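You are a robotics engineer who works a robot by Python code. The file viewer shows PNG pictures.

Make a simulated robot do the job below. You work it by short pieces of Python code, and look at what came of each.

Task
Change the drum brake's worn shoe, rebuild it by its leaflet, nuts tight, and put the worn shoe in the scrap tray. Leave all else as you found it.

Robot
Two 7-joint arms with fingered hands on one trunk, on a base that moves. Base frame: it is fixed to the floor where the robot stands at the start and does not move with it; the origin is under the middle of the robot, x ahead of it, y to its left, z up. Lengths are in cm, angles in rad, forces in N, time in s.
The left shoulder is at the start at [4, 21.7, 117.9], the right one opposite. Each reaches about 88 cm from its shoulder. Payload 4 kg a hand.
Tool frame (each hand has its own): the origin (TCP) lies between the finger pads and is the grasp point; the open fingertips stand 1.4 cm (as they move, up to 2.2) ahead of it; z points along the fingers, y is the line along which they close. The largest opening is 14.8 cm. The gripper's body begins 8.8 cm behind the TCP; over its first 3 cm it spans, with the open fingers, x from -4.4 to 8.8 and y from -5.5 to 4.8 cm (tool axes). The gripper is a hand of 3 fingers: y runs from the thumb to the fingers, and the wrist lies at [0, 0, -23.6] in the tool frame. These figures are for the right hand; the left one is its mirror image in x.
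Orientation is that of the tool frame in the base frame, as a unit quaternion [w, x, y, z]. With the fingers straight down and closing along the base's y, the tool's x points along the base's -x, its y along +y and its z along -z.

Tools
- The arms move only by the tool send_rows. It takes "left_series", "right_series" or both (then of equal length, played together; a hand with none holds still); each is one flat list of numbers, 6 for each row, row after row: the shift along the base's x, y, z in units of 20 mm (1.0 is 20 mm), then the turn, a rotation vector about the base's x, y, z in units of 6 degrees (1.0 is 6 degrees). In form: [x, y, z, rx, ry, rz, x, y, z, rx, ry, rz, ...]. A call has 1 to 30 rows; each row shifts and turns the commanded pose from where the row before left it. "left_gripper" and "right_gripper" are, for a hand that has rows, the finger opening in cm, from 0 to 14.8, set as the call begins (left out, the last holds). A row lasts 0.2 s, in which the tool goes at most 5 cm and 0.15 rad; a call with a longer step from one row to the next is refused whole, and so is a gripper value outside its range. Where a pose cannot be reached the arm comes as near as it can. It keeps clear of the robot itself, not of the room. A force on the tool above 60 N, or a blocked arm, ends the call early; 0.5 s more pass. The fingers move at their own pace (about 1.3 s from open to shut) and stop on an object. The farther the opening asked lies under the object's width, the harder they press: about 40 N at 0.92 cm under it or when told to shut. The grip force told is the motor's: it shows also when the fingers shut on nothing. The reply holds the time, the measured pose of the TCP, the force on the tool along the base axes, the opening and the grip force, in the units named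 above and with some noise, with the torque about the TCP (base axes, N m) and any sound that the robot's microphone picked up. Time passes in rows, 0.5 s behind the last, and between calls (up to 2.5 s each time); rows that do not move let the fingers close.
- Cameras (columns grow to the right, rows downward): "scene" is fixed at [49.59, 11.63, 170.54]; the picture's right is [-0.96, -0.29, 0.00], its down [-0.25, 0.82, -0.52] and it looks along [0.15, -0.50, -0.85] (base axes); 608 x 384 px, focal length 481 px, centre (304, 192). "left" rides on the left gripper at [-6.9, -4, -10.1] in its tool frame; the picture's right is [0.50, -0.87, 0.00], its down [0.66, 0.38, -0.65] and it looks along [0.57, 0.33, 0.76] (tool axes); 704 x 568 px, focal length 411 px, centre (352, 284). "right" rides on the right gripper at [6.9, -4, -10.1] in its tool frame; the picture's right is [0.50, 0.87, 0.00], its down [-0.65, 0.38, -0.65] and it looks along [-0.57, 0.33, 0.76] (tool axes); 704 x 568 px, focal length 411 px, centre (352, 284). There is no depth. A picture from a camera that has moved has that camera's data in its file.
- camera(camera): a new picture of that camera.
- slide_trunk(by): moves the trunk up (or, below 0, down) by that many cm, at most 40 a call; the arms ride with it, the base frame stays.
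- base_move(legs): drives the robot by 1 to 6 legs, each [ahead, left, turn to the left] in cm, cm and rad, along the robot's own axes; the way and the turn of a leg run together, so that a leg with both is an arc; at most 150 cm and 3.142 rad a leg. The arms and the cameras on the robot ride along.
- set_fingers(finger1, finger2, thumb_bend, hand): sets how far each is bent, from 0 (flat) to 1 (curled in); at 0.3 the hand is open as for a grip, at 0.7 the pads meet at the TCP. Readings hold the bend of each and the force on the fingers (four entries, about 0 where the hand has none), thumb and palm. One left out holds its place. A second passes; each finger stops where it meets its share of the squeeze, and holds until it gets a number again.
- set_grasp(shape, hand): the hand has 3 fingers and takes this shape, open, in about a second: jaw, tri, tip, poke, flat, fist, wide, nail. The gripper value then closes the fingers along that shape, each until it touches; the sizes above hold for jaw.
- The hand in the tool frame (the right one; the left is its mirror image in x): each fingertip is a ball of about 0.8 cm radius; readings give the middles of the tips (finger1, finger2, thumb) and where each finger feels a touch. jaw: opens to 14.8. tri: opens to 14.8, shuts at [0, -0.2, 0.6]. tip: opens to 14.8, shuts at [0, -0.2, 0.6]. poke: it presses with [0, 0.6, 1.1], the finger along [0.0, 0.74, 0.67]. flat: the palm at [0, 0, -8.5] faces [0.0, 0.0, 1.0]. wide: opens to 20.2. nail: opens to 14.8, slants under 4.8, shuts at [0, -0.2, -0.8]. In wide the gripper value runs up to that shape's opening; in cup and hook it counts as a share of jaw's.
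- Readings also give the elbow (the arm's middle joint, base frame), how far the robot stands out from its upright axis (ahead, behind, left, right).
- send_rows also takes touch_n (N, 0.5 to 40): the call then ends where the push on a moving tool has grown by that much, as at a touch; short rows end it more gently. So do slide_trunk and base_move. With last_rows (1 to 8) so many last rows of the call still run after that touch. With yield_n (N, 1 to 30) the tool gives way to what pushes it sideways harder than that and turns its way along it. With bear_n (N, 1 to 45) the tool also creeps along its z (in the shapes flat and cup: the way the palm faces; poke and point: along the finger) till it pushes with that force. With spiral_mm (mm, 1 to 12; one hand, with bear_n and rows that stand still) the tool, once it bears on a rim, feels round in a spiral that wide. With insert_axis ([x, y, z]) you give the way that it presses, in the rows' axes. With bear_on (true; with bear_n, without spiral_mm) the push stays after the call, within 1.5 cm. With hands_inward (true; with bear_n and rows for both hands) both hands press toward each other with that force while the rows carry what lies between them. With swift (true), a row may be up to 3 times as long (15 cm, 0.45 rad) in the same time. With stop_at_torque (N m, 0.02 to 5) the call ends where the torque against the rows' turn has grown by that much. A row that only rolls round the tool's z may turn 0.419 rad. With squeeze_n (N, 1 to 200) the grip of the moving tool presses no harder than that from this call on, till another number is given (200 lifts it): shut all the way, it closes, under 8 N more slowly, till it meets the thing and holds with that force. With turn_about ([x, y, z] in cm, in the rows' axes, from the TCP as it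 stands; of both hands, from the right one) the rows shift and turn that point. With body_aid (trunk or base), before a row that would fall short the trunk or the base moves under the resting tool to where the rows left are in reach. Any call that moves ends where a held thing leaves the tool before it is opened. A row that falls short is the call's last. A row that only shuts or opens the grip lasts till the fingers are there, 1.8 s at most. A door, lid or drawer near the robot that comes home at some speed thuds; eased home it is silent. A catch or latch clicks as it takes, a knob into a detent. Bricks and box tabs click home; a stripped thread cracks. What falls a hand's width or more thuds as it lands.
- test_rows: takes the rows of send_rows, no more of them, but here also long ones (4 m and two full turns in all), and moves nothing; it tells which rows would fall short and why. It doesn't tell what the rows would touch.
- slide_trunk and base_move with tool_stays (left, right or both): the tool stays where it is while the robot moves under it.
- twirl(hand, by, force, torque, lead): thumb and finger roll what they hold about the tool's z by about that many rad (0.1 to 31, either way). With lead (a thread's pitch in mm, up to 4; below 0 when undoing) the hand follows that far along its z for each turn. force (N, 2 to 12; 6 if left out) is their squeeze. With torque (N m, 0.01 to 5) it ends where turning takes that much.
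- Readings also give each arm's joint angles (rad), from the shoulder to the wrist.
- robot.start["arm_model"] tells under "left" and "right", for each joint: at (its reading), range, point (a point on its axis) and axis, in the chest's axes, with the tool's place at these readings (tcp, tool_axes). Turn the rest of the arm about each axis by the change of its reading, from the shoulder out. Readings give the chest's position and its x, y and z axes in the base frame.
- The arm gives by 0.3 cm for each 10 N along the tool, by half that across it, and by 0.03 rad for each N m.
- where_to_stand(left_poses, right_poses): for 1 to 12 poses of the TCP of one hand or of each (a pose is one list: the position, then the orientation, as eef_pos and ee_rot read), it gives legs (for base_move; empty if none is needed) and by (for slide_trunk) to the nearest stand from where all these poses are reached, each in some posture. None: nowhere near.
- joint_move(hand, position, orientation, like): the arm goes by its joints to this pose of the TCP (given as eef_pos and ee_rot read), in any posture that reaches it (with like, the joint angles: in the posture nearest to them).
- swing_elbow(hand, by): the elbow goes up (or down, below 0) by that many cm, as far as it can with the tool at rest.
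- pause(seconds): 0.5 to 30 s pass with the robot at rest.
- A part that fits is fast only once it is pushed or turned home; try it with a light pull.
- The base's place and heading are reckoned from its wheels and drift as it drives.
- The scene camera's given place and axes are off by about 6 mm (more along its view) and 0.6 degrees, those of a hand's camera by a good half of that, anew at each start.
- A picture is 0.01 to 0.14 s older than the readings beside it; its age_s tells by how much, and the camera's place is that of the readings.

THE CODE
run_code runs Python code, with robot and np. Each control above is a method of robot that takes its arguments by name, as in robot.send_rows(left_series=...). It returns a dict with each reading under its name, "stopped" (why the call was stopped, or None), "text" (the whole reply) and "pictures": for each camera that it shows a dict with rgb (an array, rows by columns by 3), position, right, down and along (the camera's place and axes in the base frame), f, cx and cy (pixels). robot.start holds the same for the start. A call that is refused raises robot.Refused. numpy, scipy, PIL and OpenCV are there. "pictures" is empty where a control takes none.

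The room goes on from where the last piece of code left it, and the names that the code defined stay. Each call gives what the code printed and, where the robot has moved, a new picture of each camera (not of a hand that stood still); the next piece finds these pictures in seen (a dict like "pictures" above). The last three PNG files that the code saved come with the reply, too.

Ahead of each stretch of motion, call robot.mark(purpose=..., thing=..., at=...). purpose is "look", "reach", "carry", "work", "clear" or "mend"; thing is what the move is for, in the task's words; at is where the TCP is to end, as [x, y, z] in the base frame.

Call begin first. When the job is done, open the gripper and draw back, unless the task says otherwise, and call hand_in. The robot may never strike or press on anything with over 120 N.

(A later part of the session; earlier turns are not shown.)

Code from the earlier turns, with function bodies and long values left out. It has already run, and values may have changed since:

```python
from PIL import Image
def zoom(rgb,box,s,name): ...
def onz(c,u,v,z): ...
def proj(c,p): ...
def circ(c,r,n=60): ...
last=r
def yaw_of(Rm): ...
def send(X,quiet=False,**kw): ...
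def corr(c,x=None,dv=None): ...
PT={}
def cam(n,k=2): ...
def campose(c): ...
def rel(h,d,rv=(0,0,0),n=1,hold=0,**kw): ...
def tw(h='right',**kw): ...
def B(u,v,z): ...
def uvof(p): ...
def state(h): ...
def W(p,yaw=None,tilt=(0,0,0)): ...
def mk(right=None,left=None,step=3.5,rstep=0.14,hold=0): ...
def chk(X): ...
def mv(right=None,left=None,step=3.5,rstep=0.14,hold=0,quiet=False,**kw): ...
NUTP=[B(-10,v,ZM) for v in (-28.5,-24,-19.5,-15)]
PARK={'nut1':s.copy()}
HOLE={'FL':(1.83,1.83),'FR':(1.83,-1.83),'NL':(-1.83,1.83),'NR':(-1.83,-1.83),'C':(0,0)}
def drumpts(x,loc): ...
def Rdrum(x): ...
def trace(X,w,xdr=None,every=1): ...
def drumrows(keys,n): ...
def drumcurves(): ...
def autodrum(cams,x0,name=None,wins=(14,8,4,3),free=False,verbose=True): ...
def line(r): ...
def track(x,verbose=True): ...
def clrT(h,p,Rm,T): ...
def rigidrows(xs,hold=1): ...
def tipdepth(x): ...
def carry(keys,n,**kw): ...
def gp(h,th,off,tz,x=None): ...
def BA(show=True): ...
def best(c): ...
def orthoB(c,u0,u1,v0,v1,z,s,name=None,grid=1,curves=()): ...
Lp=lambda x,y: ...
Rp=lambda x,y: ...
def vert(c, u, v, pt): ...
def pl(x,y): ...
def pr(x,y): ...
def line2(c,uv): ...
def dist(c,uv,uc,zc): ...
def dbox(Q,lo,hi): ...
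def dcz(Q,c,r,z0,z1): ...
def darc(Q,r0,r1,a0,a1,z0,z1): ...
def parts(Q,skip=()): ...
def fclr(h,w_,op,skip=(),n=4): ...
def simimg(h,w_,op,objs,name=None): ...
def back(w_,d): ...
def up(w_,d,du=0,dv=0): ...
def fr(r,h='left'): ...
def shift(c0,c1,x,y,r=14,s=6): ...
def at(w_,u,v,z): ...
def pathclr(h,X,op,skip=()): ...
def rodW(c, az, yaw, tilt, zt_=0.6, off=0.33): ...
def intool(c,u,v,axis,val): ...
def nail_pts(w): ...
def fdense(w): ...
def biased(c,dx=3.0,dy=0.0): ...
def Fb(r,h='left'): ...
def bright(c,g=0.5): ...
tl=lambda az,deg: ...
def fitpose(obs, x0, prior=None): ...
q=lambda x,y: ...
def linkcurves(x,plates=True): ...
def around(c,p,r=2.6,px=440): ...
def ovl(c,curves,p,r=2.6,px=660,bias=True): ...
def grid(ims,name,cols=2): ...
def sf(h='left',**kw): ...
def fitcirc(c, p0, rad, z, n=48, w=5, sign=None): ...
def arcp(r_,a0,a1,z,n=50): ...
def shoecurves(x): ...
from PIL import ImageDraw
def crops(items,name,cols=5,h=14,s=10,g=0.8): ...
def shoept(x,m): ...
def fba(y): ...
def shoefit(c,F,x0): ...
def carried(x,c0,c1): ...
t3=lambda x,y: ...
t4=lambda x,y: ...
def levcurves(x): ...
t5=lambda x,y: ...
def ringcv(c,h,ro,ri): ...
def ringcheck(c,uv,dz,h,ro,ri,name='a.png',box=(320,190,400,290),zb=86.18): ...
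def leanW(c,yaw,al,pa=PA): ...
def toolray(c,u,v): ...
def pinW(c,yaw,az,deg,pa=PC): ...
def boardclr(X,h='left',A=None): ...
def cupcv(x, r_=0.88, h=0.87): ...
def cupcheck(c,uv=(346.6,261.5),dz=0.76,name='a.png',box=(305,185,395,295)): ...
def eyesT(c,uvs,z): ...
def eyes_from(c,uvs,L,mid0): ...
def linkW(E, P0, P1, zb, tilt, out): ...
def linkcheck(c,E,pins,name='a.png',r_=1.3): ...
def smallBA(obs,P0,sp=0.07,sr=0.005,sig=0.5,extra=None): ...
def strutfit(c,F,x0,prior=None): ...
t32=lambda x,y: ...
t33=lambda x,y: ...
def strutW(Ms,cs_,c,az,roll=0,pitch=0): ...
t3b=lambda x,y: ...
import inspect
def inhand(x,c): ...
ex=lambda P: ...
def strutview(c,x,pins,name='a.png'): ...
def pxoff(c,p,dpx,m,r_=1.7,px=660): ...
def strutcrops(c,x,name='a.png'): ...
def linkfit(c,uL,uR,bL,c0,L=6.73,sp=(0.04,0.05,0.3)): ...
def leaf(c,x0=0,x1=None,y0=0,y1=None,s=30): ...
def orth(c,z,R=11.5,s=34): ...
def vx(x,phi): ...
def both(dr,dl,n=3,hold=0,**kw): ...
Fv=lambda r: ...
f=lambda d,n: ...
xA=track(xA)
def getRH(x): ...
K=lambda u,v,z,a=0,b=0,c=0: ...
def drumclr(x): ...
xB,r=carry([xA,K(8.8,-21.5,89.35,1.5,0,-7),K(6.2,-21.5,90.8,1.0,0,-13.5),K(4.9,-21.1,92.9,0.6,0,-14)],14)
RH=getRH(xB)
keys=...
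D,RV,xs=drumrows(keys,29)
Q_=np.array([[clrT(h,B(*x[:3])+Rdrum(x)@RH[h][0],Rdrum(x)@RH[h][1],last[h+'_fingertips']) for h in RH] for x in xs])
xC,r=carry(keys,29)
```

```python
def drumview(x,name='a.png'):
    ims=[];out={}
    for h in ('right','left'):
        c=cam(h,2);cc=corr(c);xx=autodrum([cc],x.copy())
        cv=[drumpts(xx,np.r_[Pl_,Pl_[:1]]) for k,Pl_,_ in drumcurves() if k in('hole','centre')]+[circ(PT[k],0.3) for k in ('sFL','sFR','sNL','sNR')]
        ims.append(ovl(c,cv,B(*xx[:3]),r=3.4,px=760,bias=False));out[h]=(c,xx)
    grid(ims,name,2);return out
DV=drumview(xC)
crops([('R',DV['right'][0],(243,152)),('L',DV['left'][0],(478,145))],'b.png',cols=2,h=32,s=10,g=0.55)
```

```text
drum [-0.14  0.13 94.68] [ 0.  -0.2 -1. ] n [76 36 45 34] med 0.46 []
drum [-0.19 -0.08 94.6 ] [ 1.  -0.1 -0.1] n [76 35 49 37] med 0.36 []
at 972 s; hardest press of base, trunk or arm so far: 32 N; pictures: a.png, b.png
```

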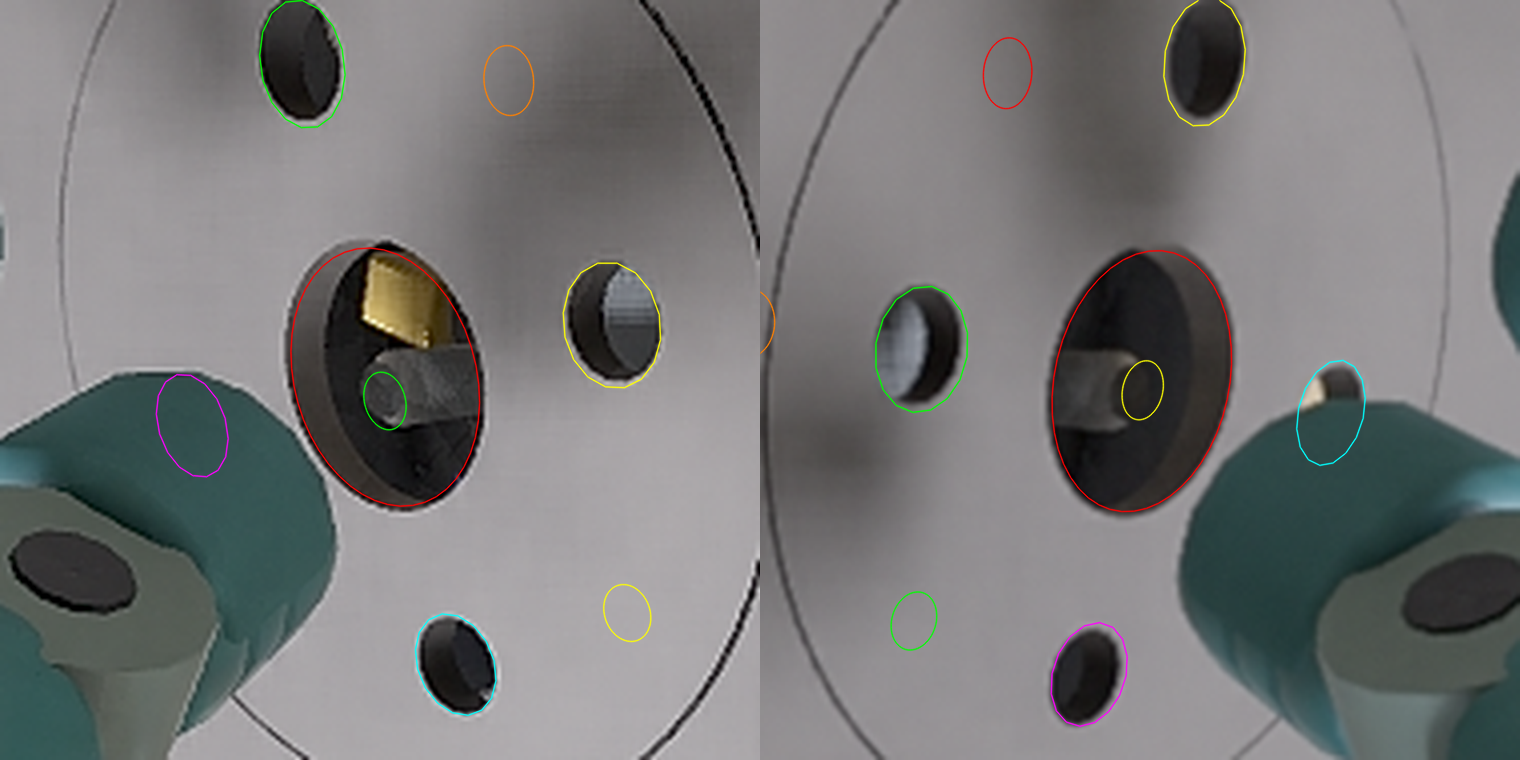

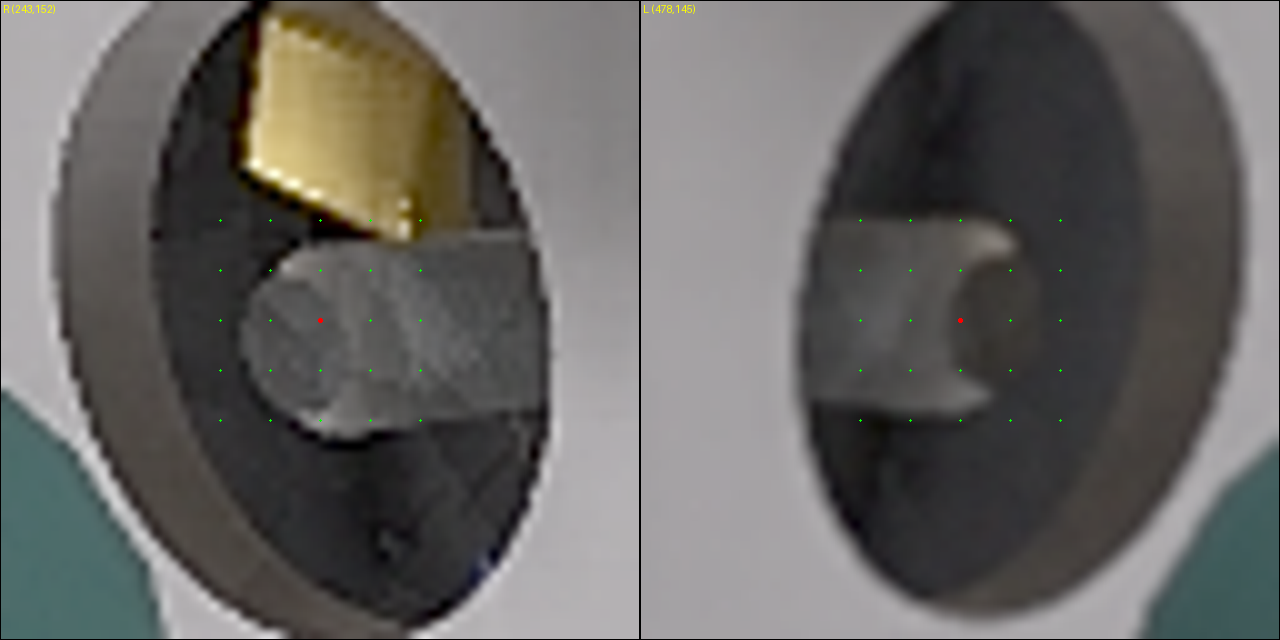

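```python
for h,uv,k in (('right',(240.0,154.2),'NL'),('left',(481.8,145.3),'NR')):
    c,xx=DV[h];cc=corr(c)
    hole=uvof(drumpts(xx,[*HOLE[k],-0.5]))
    for z in (92.14,92.24): 
        st=uvof(onz(cc,*uv,z));print(h,k,'stud',st.round(2),'hole',hole.round(2),'diff',(st-hole).round(2))
```

```text
right NL stud [-1.78  1.97 92.14] hole [-1.94  1.99 94.17] diff [ 0.16 -0.02 -2.03]
right NL stud [-1.72  1.89 92.24] hole [-1.94  1.99 94.17] diff [ 0.23 -0.09 -1.93]
left NR stud [-1.84 -1.8  92.14] hole [-2.03 -1.9  94.07] diff [ 0.19  0.1  -1.93]
left NR stud [-1.77 -1.73 92.24] hole [-2.03 -1.9  94.07] diff [ 0.25  0.18 -1.83]
at 972 s; hardest press of base, trunk or arm so far: 32 N; pictures: none, as the robot has not moved
```

```python
k1=xC+K(0.15,0.0,-0.8,-0.4,0.1,-0.6);k2=k1+K(0,0,-0.5);k3=k1+K(0,0,-1.9)
D,RV,xs=drumrows([xC,k1,k2,k3],12);X=rigidrows(xs,hold=1)
r=send(X,quiet=True,touch_n=5);line(r)
xD=track(K(0,0,r['right_eef_pos'][2]-1.25,0.15,0,-1.2));DV=drumview(xD)
```

```text
t=974.7  | r p[-0.1 -6.2 93.2] F[ -3. -38. -13.] ff[18.7, 20.2, 0.1] tips[[4.5, 4.6], [-4.5, 4.7]] | l p[ 0.8  6.6 93.1] F[  2.  36. -14.] ff[18.5, 19.3, 0.0] tips[[-4.1, 4.4], [4.4, 4.6]]
  right drum [-0.07  0.11 91.99] [-0.1  0.1 -1.4] tips [[4.43, -10.0, -1.74], [-4.55, -9.78, -1.71], [0.27, -1.65, 3.39]]
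  left drum [-0.16 -0.26 91.93] [ 0.8  0.2 -1.4] tips [[4.87, 9.8, -1.94], [-3.6, 10.22, -2.14], [0.47, 2.29, 3.42]]
drum [-0.07  0.11 91.99] [-0.1  0.1 -1.3] n [77 36 40 24] med 0.38 []
drum [-0.16 -0.26 91.93] [ 0.8  0.2 -1.4] n [76 37 51 27] med 0.28 []
at 975 s; hardest press of base, trunk or arm so far: 32 N; pictures: scene, right, left, a.png
```

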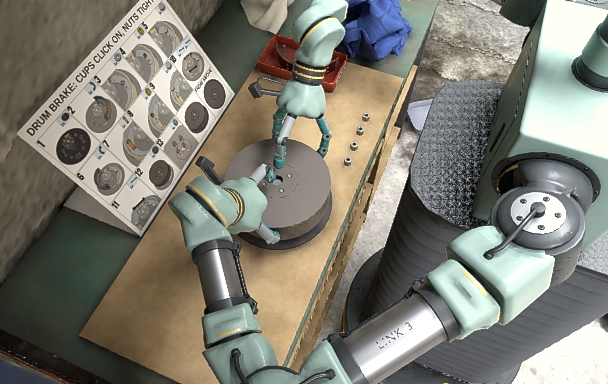

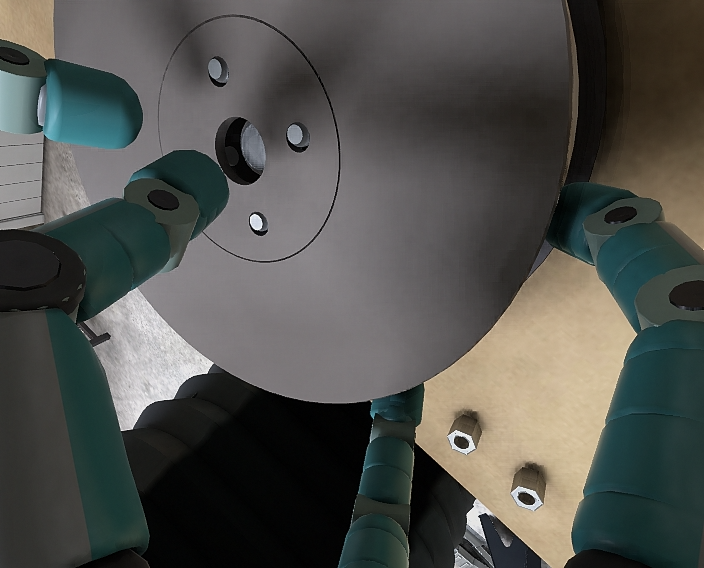

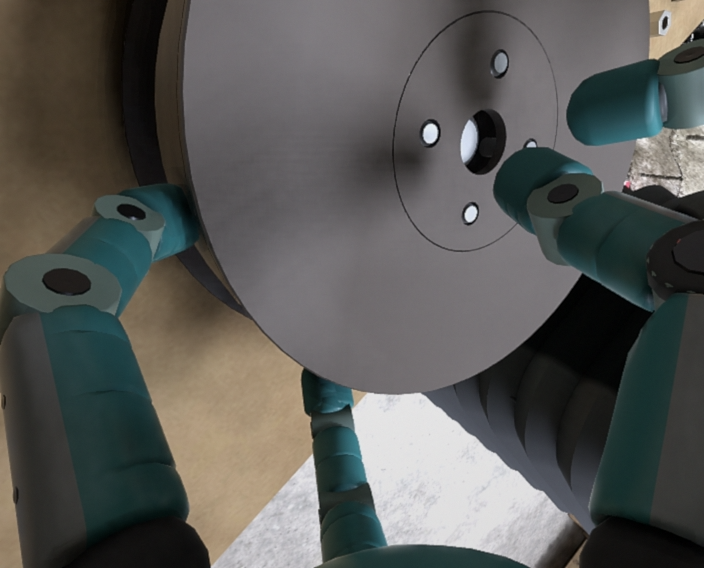

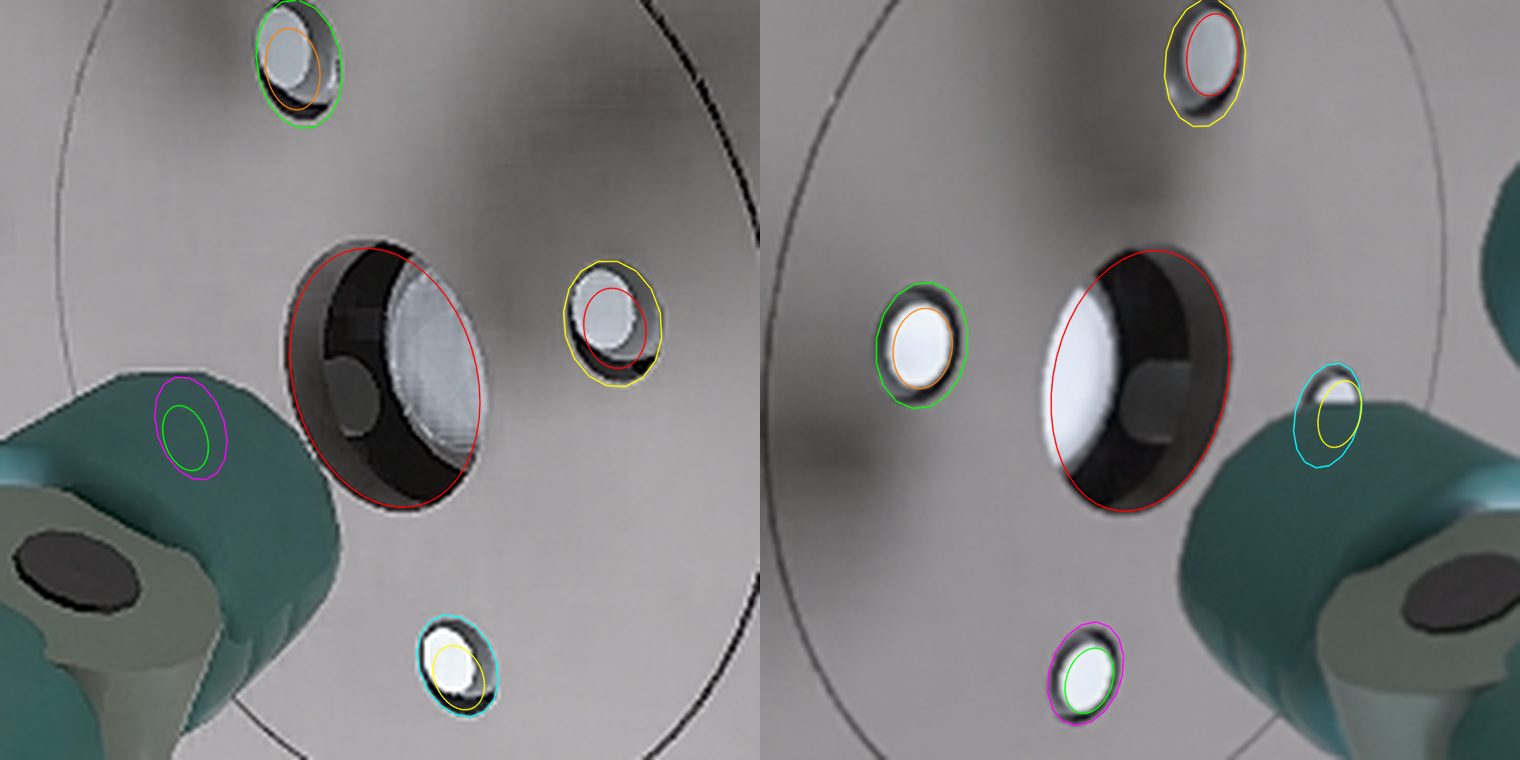

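```python
r=both((0.05,0,-1.5),(0.05,0,-1.5),n=4,touch_n=8);line(r)
if not r['stopped']:
    r=both((0,-0.35,-1.15),(0,0.35,-1.15),n=3,hold=2);line(r)
xE=track(K(-0.1,-0.05,90.3,0.15,0,-1.2))
```

```text
t=976.1  | r p[-0.1 -6.3 91.7] F[ -2. -35. -13.] ff[18.8, 19.2, 0.1] tips[[4.5, 4.6], [-4.5, 4.7]] | l p[ 0.7  6.5 91.5] F[  1.  36. -13.] ff[17.2, 19.1, 0.1] tips[[-4.1, 4.4], [4.4, 4.6]]
t=977.1  | r p[-0.  -6.5 91.2] F[ -2. -34.  -1.] ff[17.0, 19.6, 0.0] tips[[4.5, 4.3], [-4.4, 4.5]] | l p[ 0.7  6.9 90.9] F[ 3. 33. -3.] ff[17.3, 17.9, 0.0] tips[[-4.2, 4.1], [4.4, 4.2]]
  right drum [ 0.03  0.14 90.06] [-0.4  0.  -1.2] tips [[4.49, -9.95, -1.9], [-4.47, -9.81, -1.93], [0.29, -1.96, 3.19]]
  left drum [-0.16 -0.17 90.16] [ 0.4 -0.1 -1.3] tips [[4.94, 9.84, -2.03], [-3.62, 10.24, -2.14], [0.42, 2.55, 3.13]]
at 977 s; hardest press of base, trunk or arm so far: 32 N; pictures: scene, right, left
```

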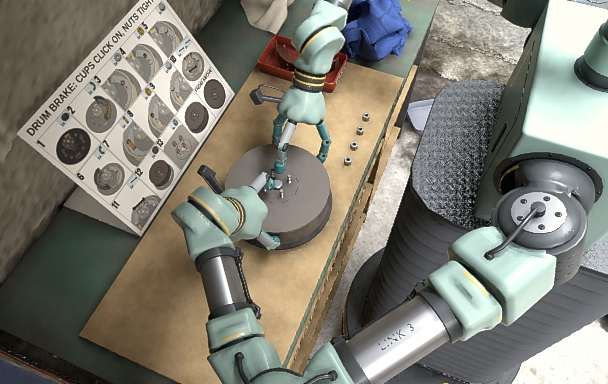

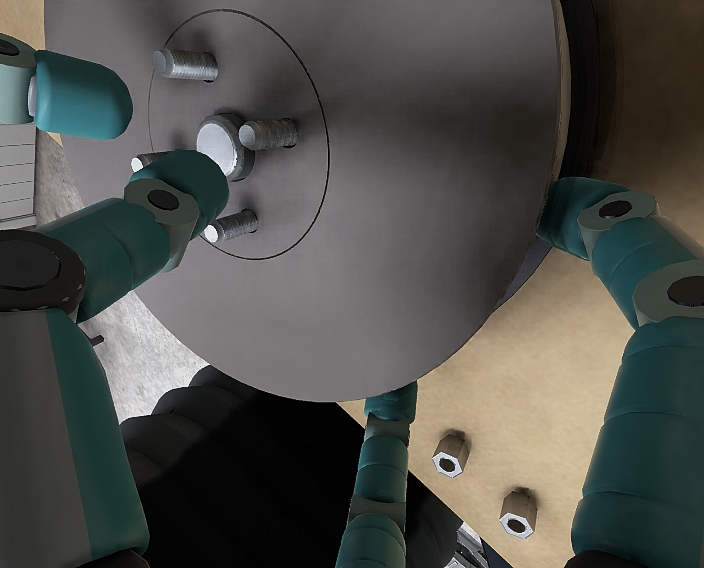

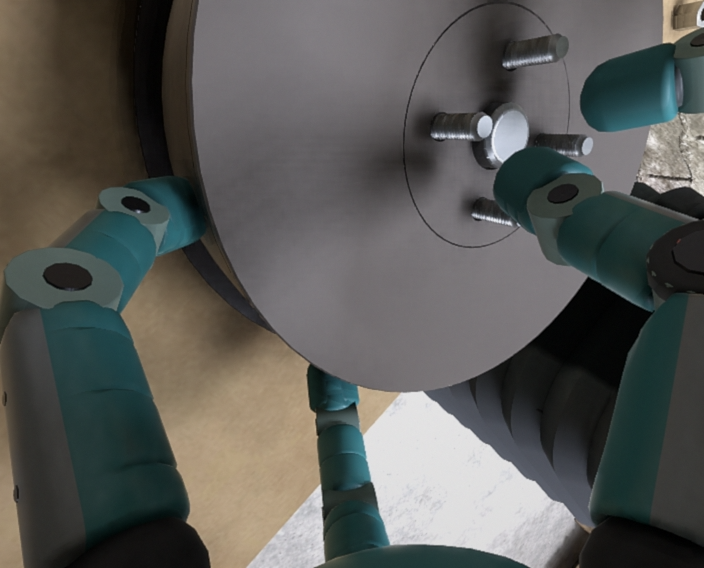

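```python
robot.mark(purpose='clear',thing='brake drum',at=[float(a) for a in B(0,-11.5,93.5)])
r=both((0,-2.6,-1.0),(0,2.6,-1.0),n=4);line(r)
X={'right':np.r_[f((0,-1.2,0),2),f((0,-1.2,2.2),2)],'left':np.r_[f((0,1.2,0),2),f((0,1.2,2.2),2)]}
r=send(X,quiet=True,left_gripper=8.4,right_gripper=8.4);line(r)
DV=drumview(K(-0.1,-0.05,90.3,0.15,0,-1.2))
R194,L194=DV['right'][0],DV['left'][0]
print(NUTP)
for k in ('nut1','nut2','nut3','nut4'):
    v=PARK[k];print(k,type(v),{a:(np.round(b,2) if not isinstance(b,dict) else 'img') for a,b in v.items()} if isinstance(v,dict) else [np.round(b,2) if not isinstance(b,dict) else 'img' for b in v])
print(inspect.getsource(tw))
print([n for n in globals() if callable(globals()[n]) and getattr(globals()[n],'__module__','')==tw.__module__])
```

```text
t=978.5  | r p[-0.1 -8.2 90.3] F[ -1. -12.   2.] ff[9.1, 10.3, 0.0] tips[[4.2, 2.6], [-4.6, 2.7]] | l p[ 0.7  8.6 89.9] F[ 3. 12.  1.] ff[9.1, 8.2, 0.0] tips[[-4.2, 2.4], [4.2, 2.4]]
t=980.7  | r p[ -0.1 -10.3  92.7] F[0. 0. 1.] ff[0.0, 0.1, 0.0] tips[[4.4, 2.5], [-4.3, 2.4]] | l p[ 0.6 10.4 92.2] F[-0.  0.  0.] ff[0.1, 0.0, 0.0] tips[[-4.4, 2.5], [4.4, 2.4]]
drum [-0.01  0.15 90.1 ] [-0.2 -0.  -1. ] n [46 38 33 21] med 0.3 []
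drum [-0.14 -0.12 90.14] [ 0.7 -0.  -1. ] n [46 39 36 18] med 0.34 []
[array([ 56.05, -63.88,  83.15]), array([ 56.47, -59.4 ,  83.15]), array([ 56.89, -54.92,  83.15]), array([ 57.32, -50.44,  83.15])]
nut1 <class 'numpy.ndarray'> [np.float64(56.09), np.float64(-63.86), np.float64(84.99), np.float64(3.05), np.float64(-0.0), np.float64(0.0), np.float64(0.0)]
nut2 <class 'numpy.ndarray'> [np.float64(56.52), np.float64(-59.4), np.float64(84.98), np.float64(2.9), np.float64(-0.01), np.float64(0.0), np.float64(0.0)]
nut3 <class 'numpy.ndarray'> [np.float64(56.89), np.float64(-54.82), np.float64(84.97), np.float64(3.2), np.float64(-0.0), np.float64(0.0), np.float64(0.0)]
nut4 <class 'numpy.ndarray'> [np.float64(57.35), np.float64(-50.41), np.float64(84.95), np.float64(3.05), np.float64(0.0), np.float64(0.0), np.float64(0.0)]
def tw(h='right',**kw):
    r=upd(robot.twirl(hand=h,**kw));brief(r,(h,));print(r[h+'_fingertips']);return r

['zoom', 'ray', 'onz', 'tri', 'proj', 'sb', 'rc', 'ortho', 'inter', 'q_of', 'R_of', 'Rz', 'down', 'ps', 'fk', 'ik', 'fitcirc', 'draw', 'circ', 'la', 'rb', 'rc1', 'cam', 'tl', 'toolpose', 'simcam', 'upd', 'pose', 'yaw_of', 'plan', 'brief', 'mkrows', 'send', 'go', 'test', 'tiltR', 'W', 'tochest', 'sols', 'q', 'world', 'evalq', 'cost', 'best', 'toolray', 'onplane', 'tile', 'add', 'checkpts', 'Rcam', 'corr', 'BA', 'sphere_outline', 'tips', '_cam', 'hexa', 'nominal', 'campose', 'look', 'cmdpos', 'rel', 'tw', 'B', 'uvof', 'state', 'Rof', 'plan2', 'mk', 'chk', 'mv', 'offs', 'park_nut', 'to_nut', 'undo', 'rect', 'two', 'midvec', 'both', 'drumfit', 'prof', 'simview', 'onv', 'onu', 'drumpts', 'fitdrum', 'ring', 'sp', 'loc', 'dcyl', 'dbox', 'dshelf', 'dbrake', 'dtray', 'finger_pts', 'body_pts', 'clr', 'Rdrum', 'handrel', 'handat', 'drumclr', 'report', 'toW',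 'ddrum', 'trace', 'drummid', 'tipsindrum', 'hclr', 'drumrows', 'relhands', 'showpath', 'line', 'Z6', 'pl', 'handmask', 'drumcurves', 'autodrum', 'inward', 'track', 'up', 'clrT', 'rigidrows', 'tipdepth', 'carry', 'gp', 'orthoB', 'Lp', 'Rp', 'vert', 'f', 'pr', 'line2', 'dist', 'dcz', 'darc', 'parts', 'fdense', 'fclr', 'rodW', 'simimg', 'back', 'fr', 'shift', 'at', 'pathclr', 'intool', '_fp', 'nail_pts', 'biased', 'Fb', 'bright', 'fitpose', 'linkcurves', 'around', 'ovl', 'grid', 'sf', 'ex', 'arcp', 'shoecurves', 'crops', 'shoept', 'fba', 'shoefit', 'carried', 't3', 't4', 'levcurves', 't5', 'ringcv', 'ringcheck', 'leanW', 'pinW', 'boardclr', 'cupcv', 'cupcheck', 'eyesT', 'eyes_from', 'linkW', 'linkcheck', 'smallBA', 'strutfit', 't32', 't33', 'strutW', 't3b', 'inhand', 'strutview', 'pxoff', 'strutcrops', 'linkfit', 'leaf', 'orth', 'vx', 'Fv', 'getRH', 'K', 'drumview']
at 981 s; hardest press of base, trunk or arm so far: 32 N; pictures: scene, right, left, a.png
```

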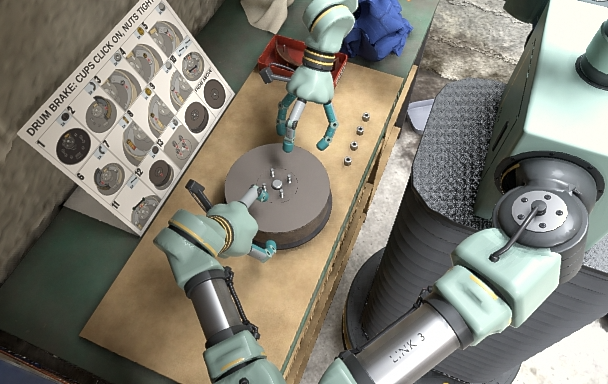

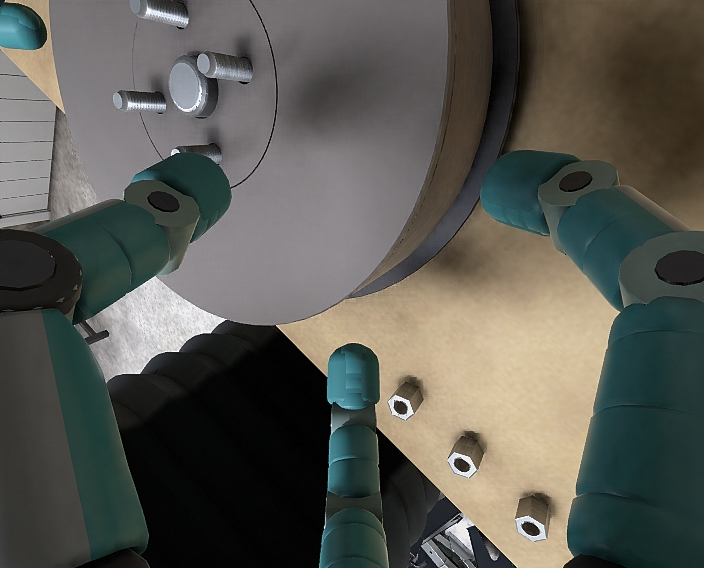

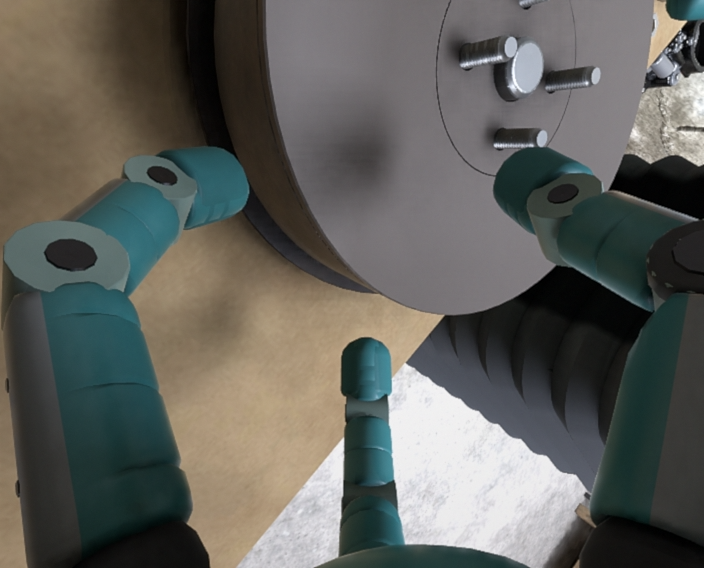

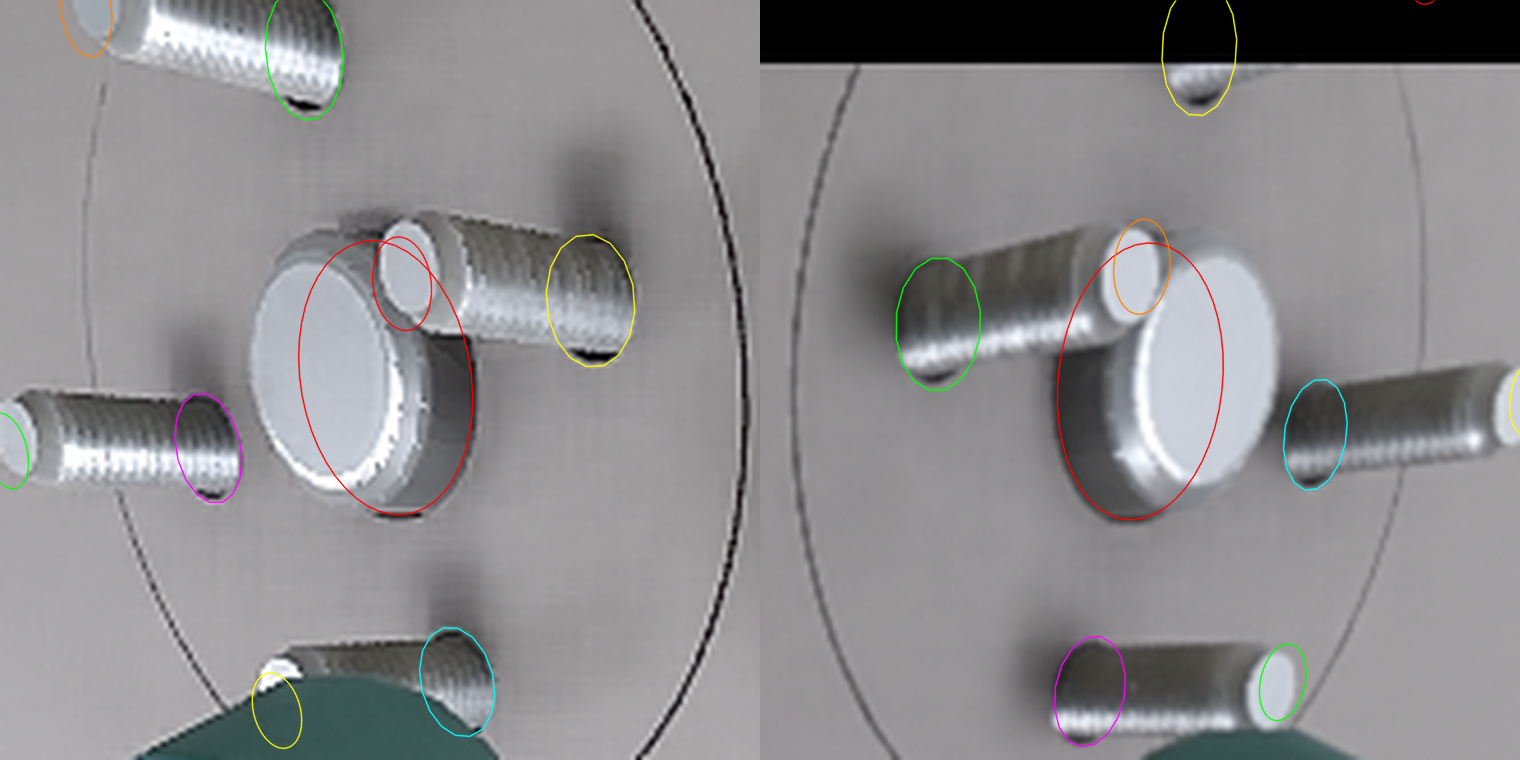

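```python
ims=[]
for n in ['R7','R8','R9','R10','R11','R12','R13','R14','R15','R16','R17','R18','R19','R20']:
    c=globals()[n];p,Rm=campose(dict(c,name='right'))
    im=Image.fromarray(np.asarray(c['rgb']).astype(np.uint8)).crop((200,110,520,400)).resize((352,319));ImageDraw.Draw(im).text((5,5),n+' %s %.2f'%(uvof(p).round(1),yaw_of(Rm)),fill=(255,0,0));ims.append(np.array(im))
grid(ims,'a.png',5)
print(list(PARK))
```

```text
['nut1', 'nut2', 'nut3', 'nut4', 'green', 'green_img', 'strut', 'blue', 'blue_img', 'blue_img2', 'lever', 'lever_img']
at 981 s; hardest press of base, trunk or arm so far: 32 N; pictures: a.png
```

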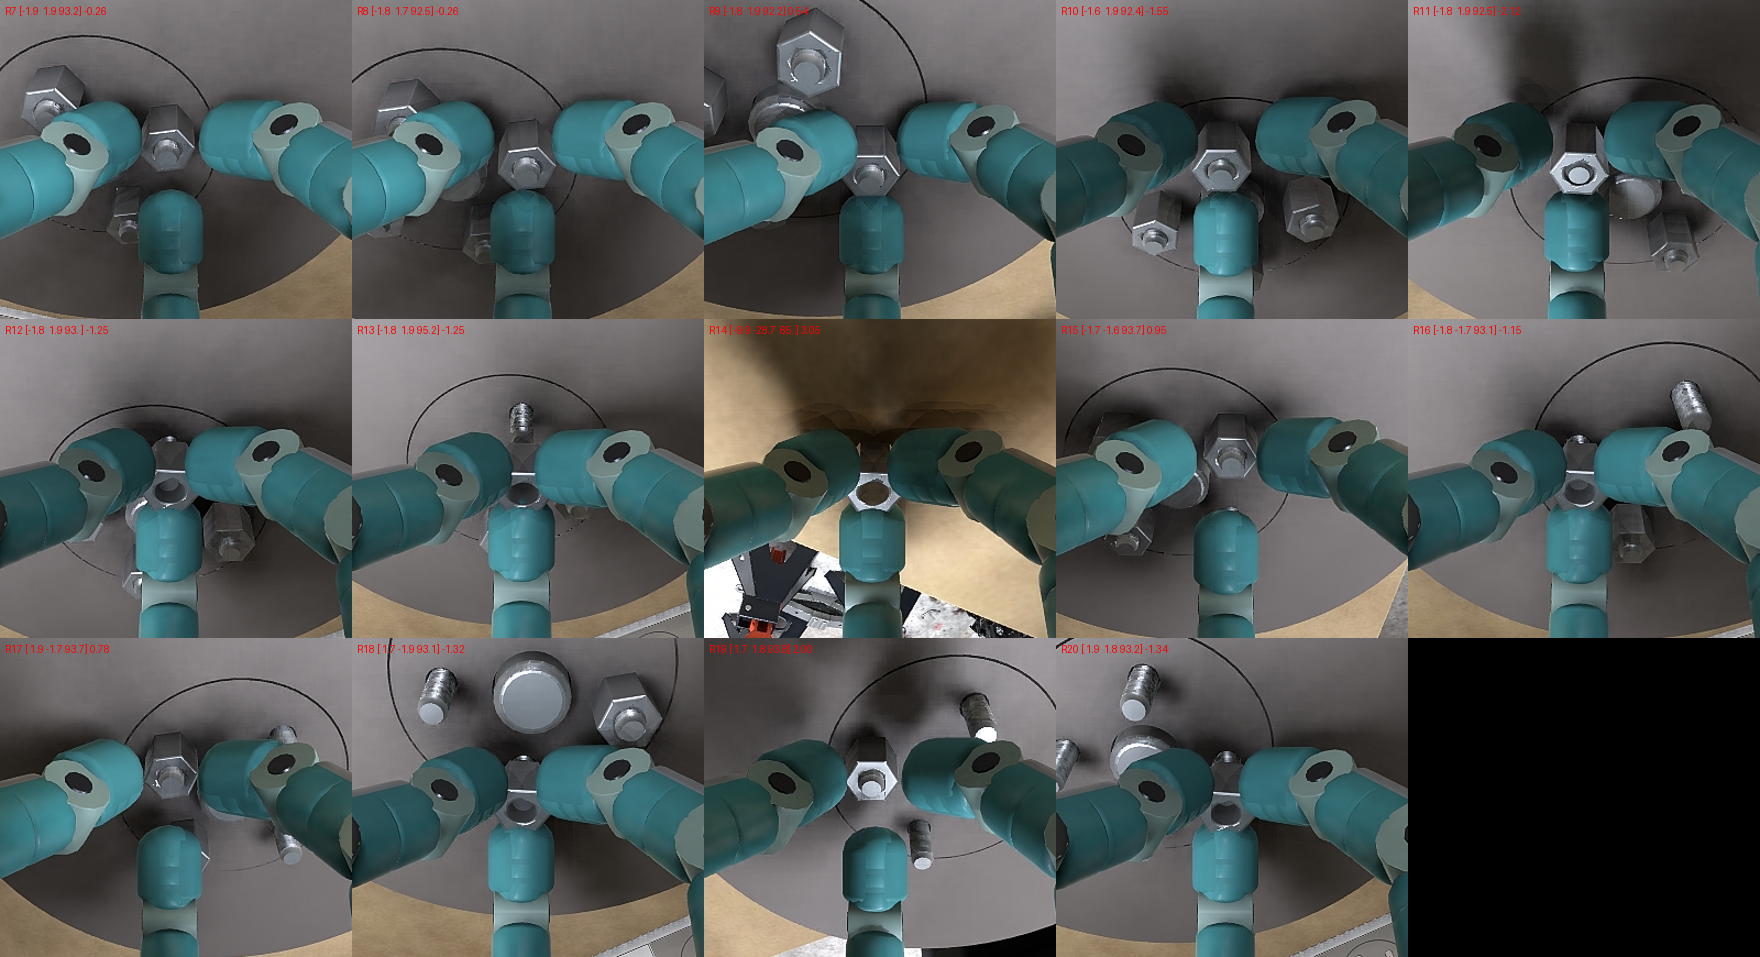

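```python
sR,sL=state('right'),state('left')
n4=PARK['nut4'];hv=W([n4[0],n4[1],87.3],n4[3]+np.pi/3)
robot.mark(purpose='reach',thing='drum nut',at=[float(n4[0]),float(n4[1]),85.1])
r1=at(sR,-3.0,-14.2,94.6);r1[3]=3.3;r1[4:]*=0.7
r2=at(hv,-8.6,-15.6,91.5);r2[3]=3.85;r2[4:]=sR[4:]*0.18
l1=at(sL,0,15.5,95.5);l1[4:]*=0.8;l2=at(sL,-2,27,101);l2[4:]*=0.3
X=mk(right=[r1,r2,hv],left=[l1,l2],step=2.6,rstep=0.13,hold=1)
trace(X,{'right':8.4,'left':8.4},K(0,0,90.3));trace({'right':X['right']},{'right':2.4},K(0,0,90.3));t=chk(X);print(t[:40]);assert t.startswith('every')
r=send(X,right_gripper=2.4,squeeze_n=200)
R195=cam('right')
zoom(bright(R195,0.7)['rgb'],(250,120,460,330),4,'a.png')
```

```text
right 13 rows; min clearance shelf,brake,tray,mat,drum [ 5.5  2.3 15.2  2.5  1.7] at [ 0 11 10 11 11]
left 13 rows; min clearance shelf,brake,tray,mat,drum [35.3  2.6 39.2  6.2  1.8] at [0 0 0 0 0]
right 13 rows; min clearance shelf,brake,tray,mat,drum [ 5.5  2.3 16.3  2.5  0.8] at [ 0  0 11 11  0]
every row is in reach
left fingertips at
t=983.8 stop=None
 right p=[57.45, -50.35, 87.45] yaw=-2.183 z=[-0.001, 0.002, -1.0] F=[-0.5, 0.0, -0.2] T=[0.0, -0.01, 0.0] w=2.34 gf=0.1 ff=[0.0, 0.1, 0.1, 0.0, 0.0, 0.0]
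 left p=[69.17, -9.58, 100.92] yaw=-0.169 z=[-0.032, -0.195, -0.98] F=[0.3, 0.1, 0.2] T=[-0.03, -0.01, 0.03] w=8.38 gf=0.0 ff=[0.0, 0.1, 0.0, 0.0, 0.0, 0.0]
  >> hardest press of base, trunk or arm so far: 32 N
  >> stops so far: 1, the hardest at 89 N
at 984 s; hardest press of base, trunk or arm so far: 32 N; pictures: scene, right, left, a.png
```

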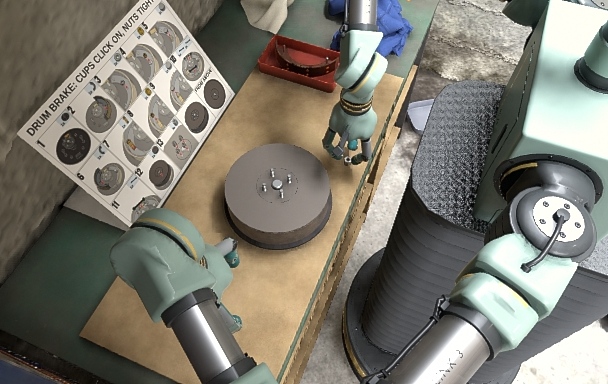

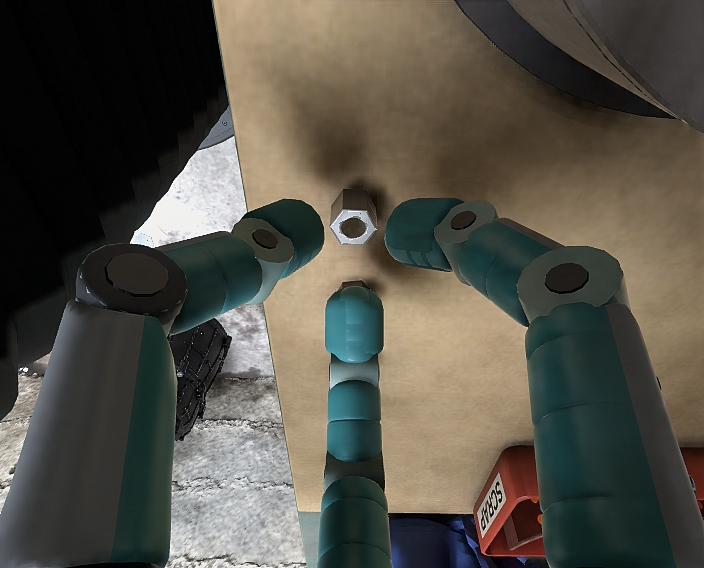

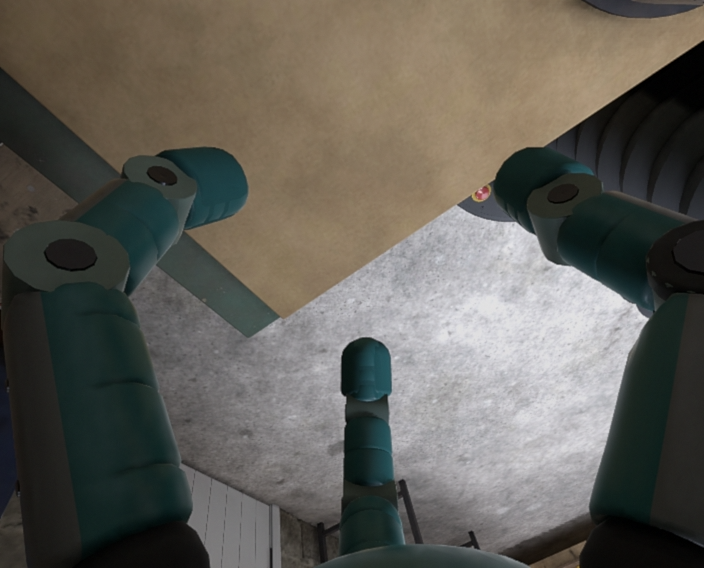

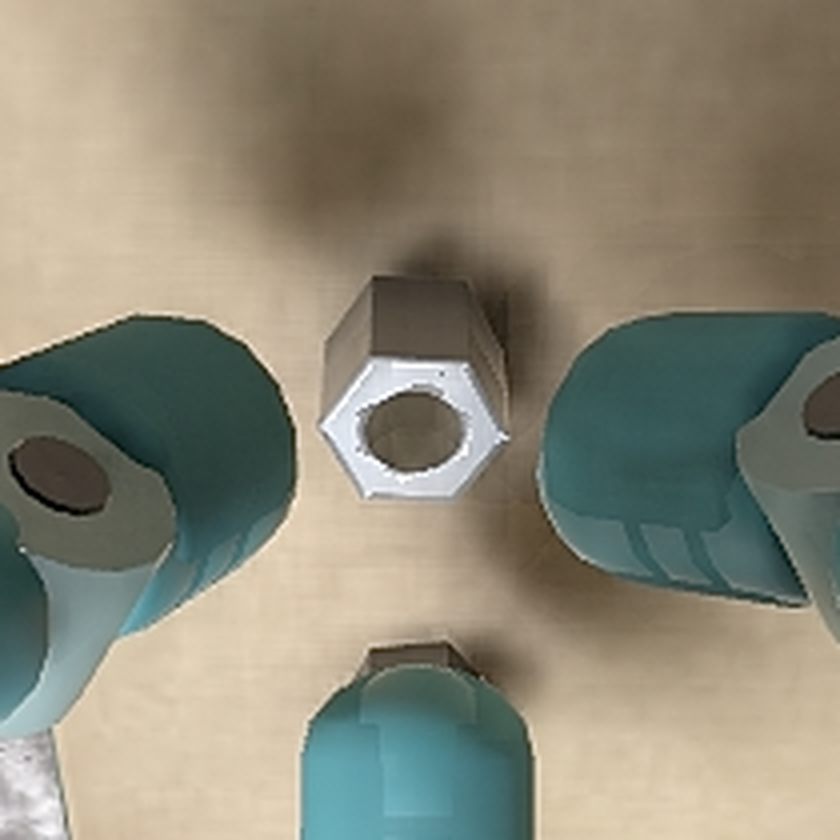

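```python
def pick_nut(c,ctr,pl,pr,z=85.1):
    cc=corr(c);p,Rm=campose(c);d=onz(cc,*ctr,84.72)-p
    e=onz(cc,*pr,84.72)-onz(cc,*pl,84.72);a=np.arctan2(e[1],e[0])-np.arctan2(cc['right'][1],cc['right'][0]);a=(a+np.pi/6)%(np.pi/3)-np.pi/6
    s=state('right');print('off',d.round(2),'turn',np.degrees(a).round(1),'cmd-cam',(s[:3]-p).round(2))
    tg=s.copy();tg[:2]+=0.75*d[:2];tg[2]=z;tg[3]+=a
    r=mv(right=[tg],step=0.8,touch_n=5,quiet=True)
    assert not r['stopped'],r['text']
    r=rel('right',[0,0,0],n=1,right_gripper=0,squeeze_n=12,quiet=True)
    if r['right_gripper_force']<5: r=rel('right',[0,0,0],n=3,quiet=True)
    fr(r,'right');return r
r=pick_nut(R195,(353.5,227.5),(330,226),(377,229.3))
R196=cam('right')
zoom(bright(R196,0.6)['rgb'],(280,190,430,340),6,'a.png')
```

```text
off [-0.02  0.05 -2.6 ] turn -4.5 cmd-cam [ 0.14 -0.12 -0.04]
t 986.6 p [ -9.93 -15.07  85.26] Fm [-0.  -0.   0.1] w 1.06 gf 12.0 ff [10.3, 10.5, 0.0, 0.0, 10.9, 0.0] tips [[1.06, 0.76, 0.49], [-1.28, 0.68, 0.49], [-0.06, -1.14, 0.59]] touch [[0.71, 0.37, 0.49], [-0.8, 0.39, 0.53], [0.0, -0.63, 0.56]]
at 987 s; hardest press of base, trunk or arm so far: 32 N; pictures: scene, right, a.png
```

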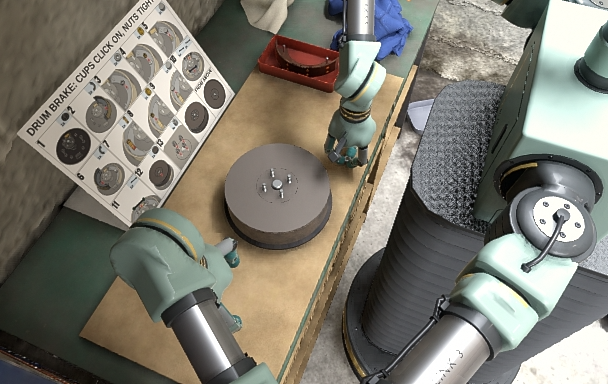

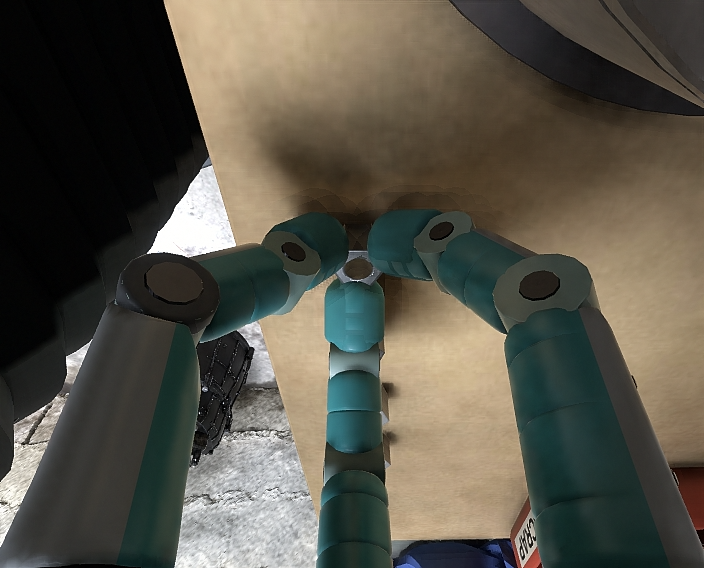

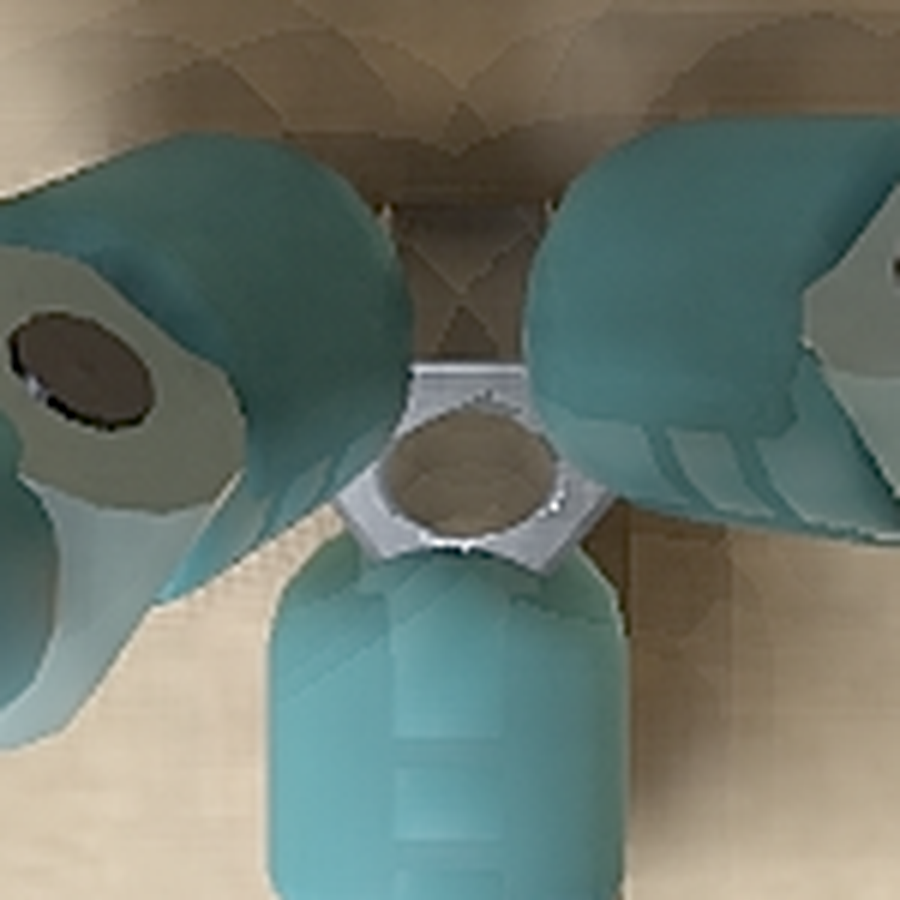

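```python
def tproj(c,t):
    p,Rm=campose(c);return proj(corr(c),p+Rm@np.array(t,float))
for z in (0,0.2,0.4,0.6): print(z,tproj(R196,(0,0.05,z)).round(1))
print(uvof(campose(R196)[0]),uvof(state('right')[:3]))
crops([(n,dict(globals()[n],name='right'),(356,268)) for n in ('R13','R14','R16','R196')],'a.png',cols=4,h=55,s=4,g=0.6)
```

```text
0 [355.6 275.9]
0.2 [355.5 271.8]
0.4 [355.5 267.8]
0.6 [355.5 263.9]
[ -9.94 -15.02  85.16] [ -9.9  -14.91  85.19]
at 987 s; hardest press of base, trunk or arm so far: 32 N; pictures: scene, a.png
```

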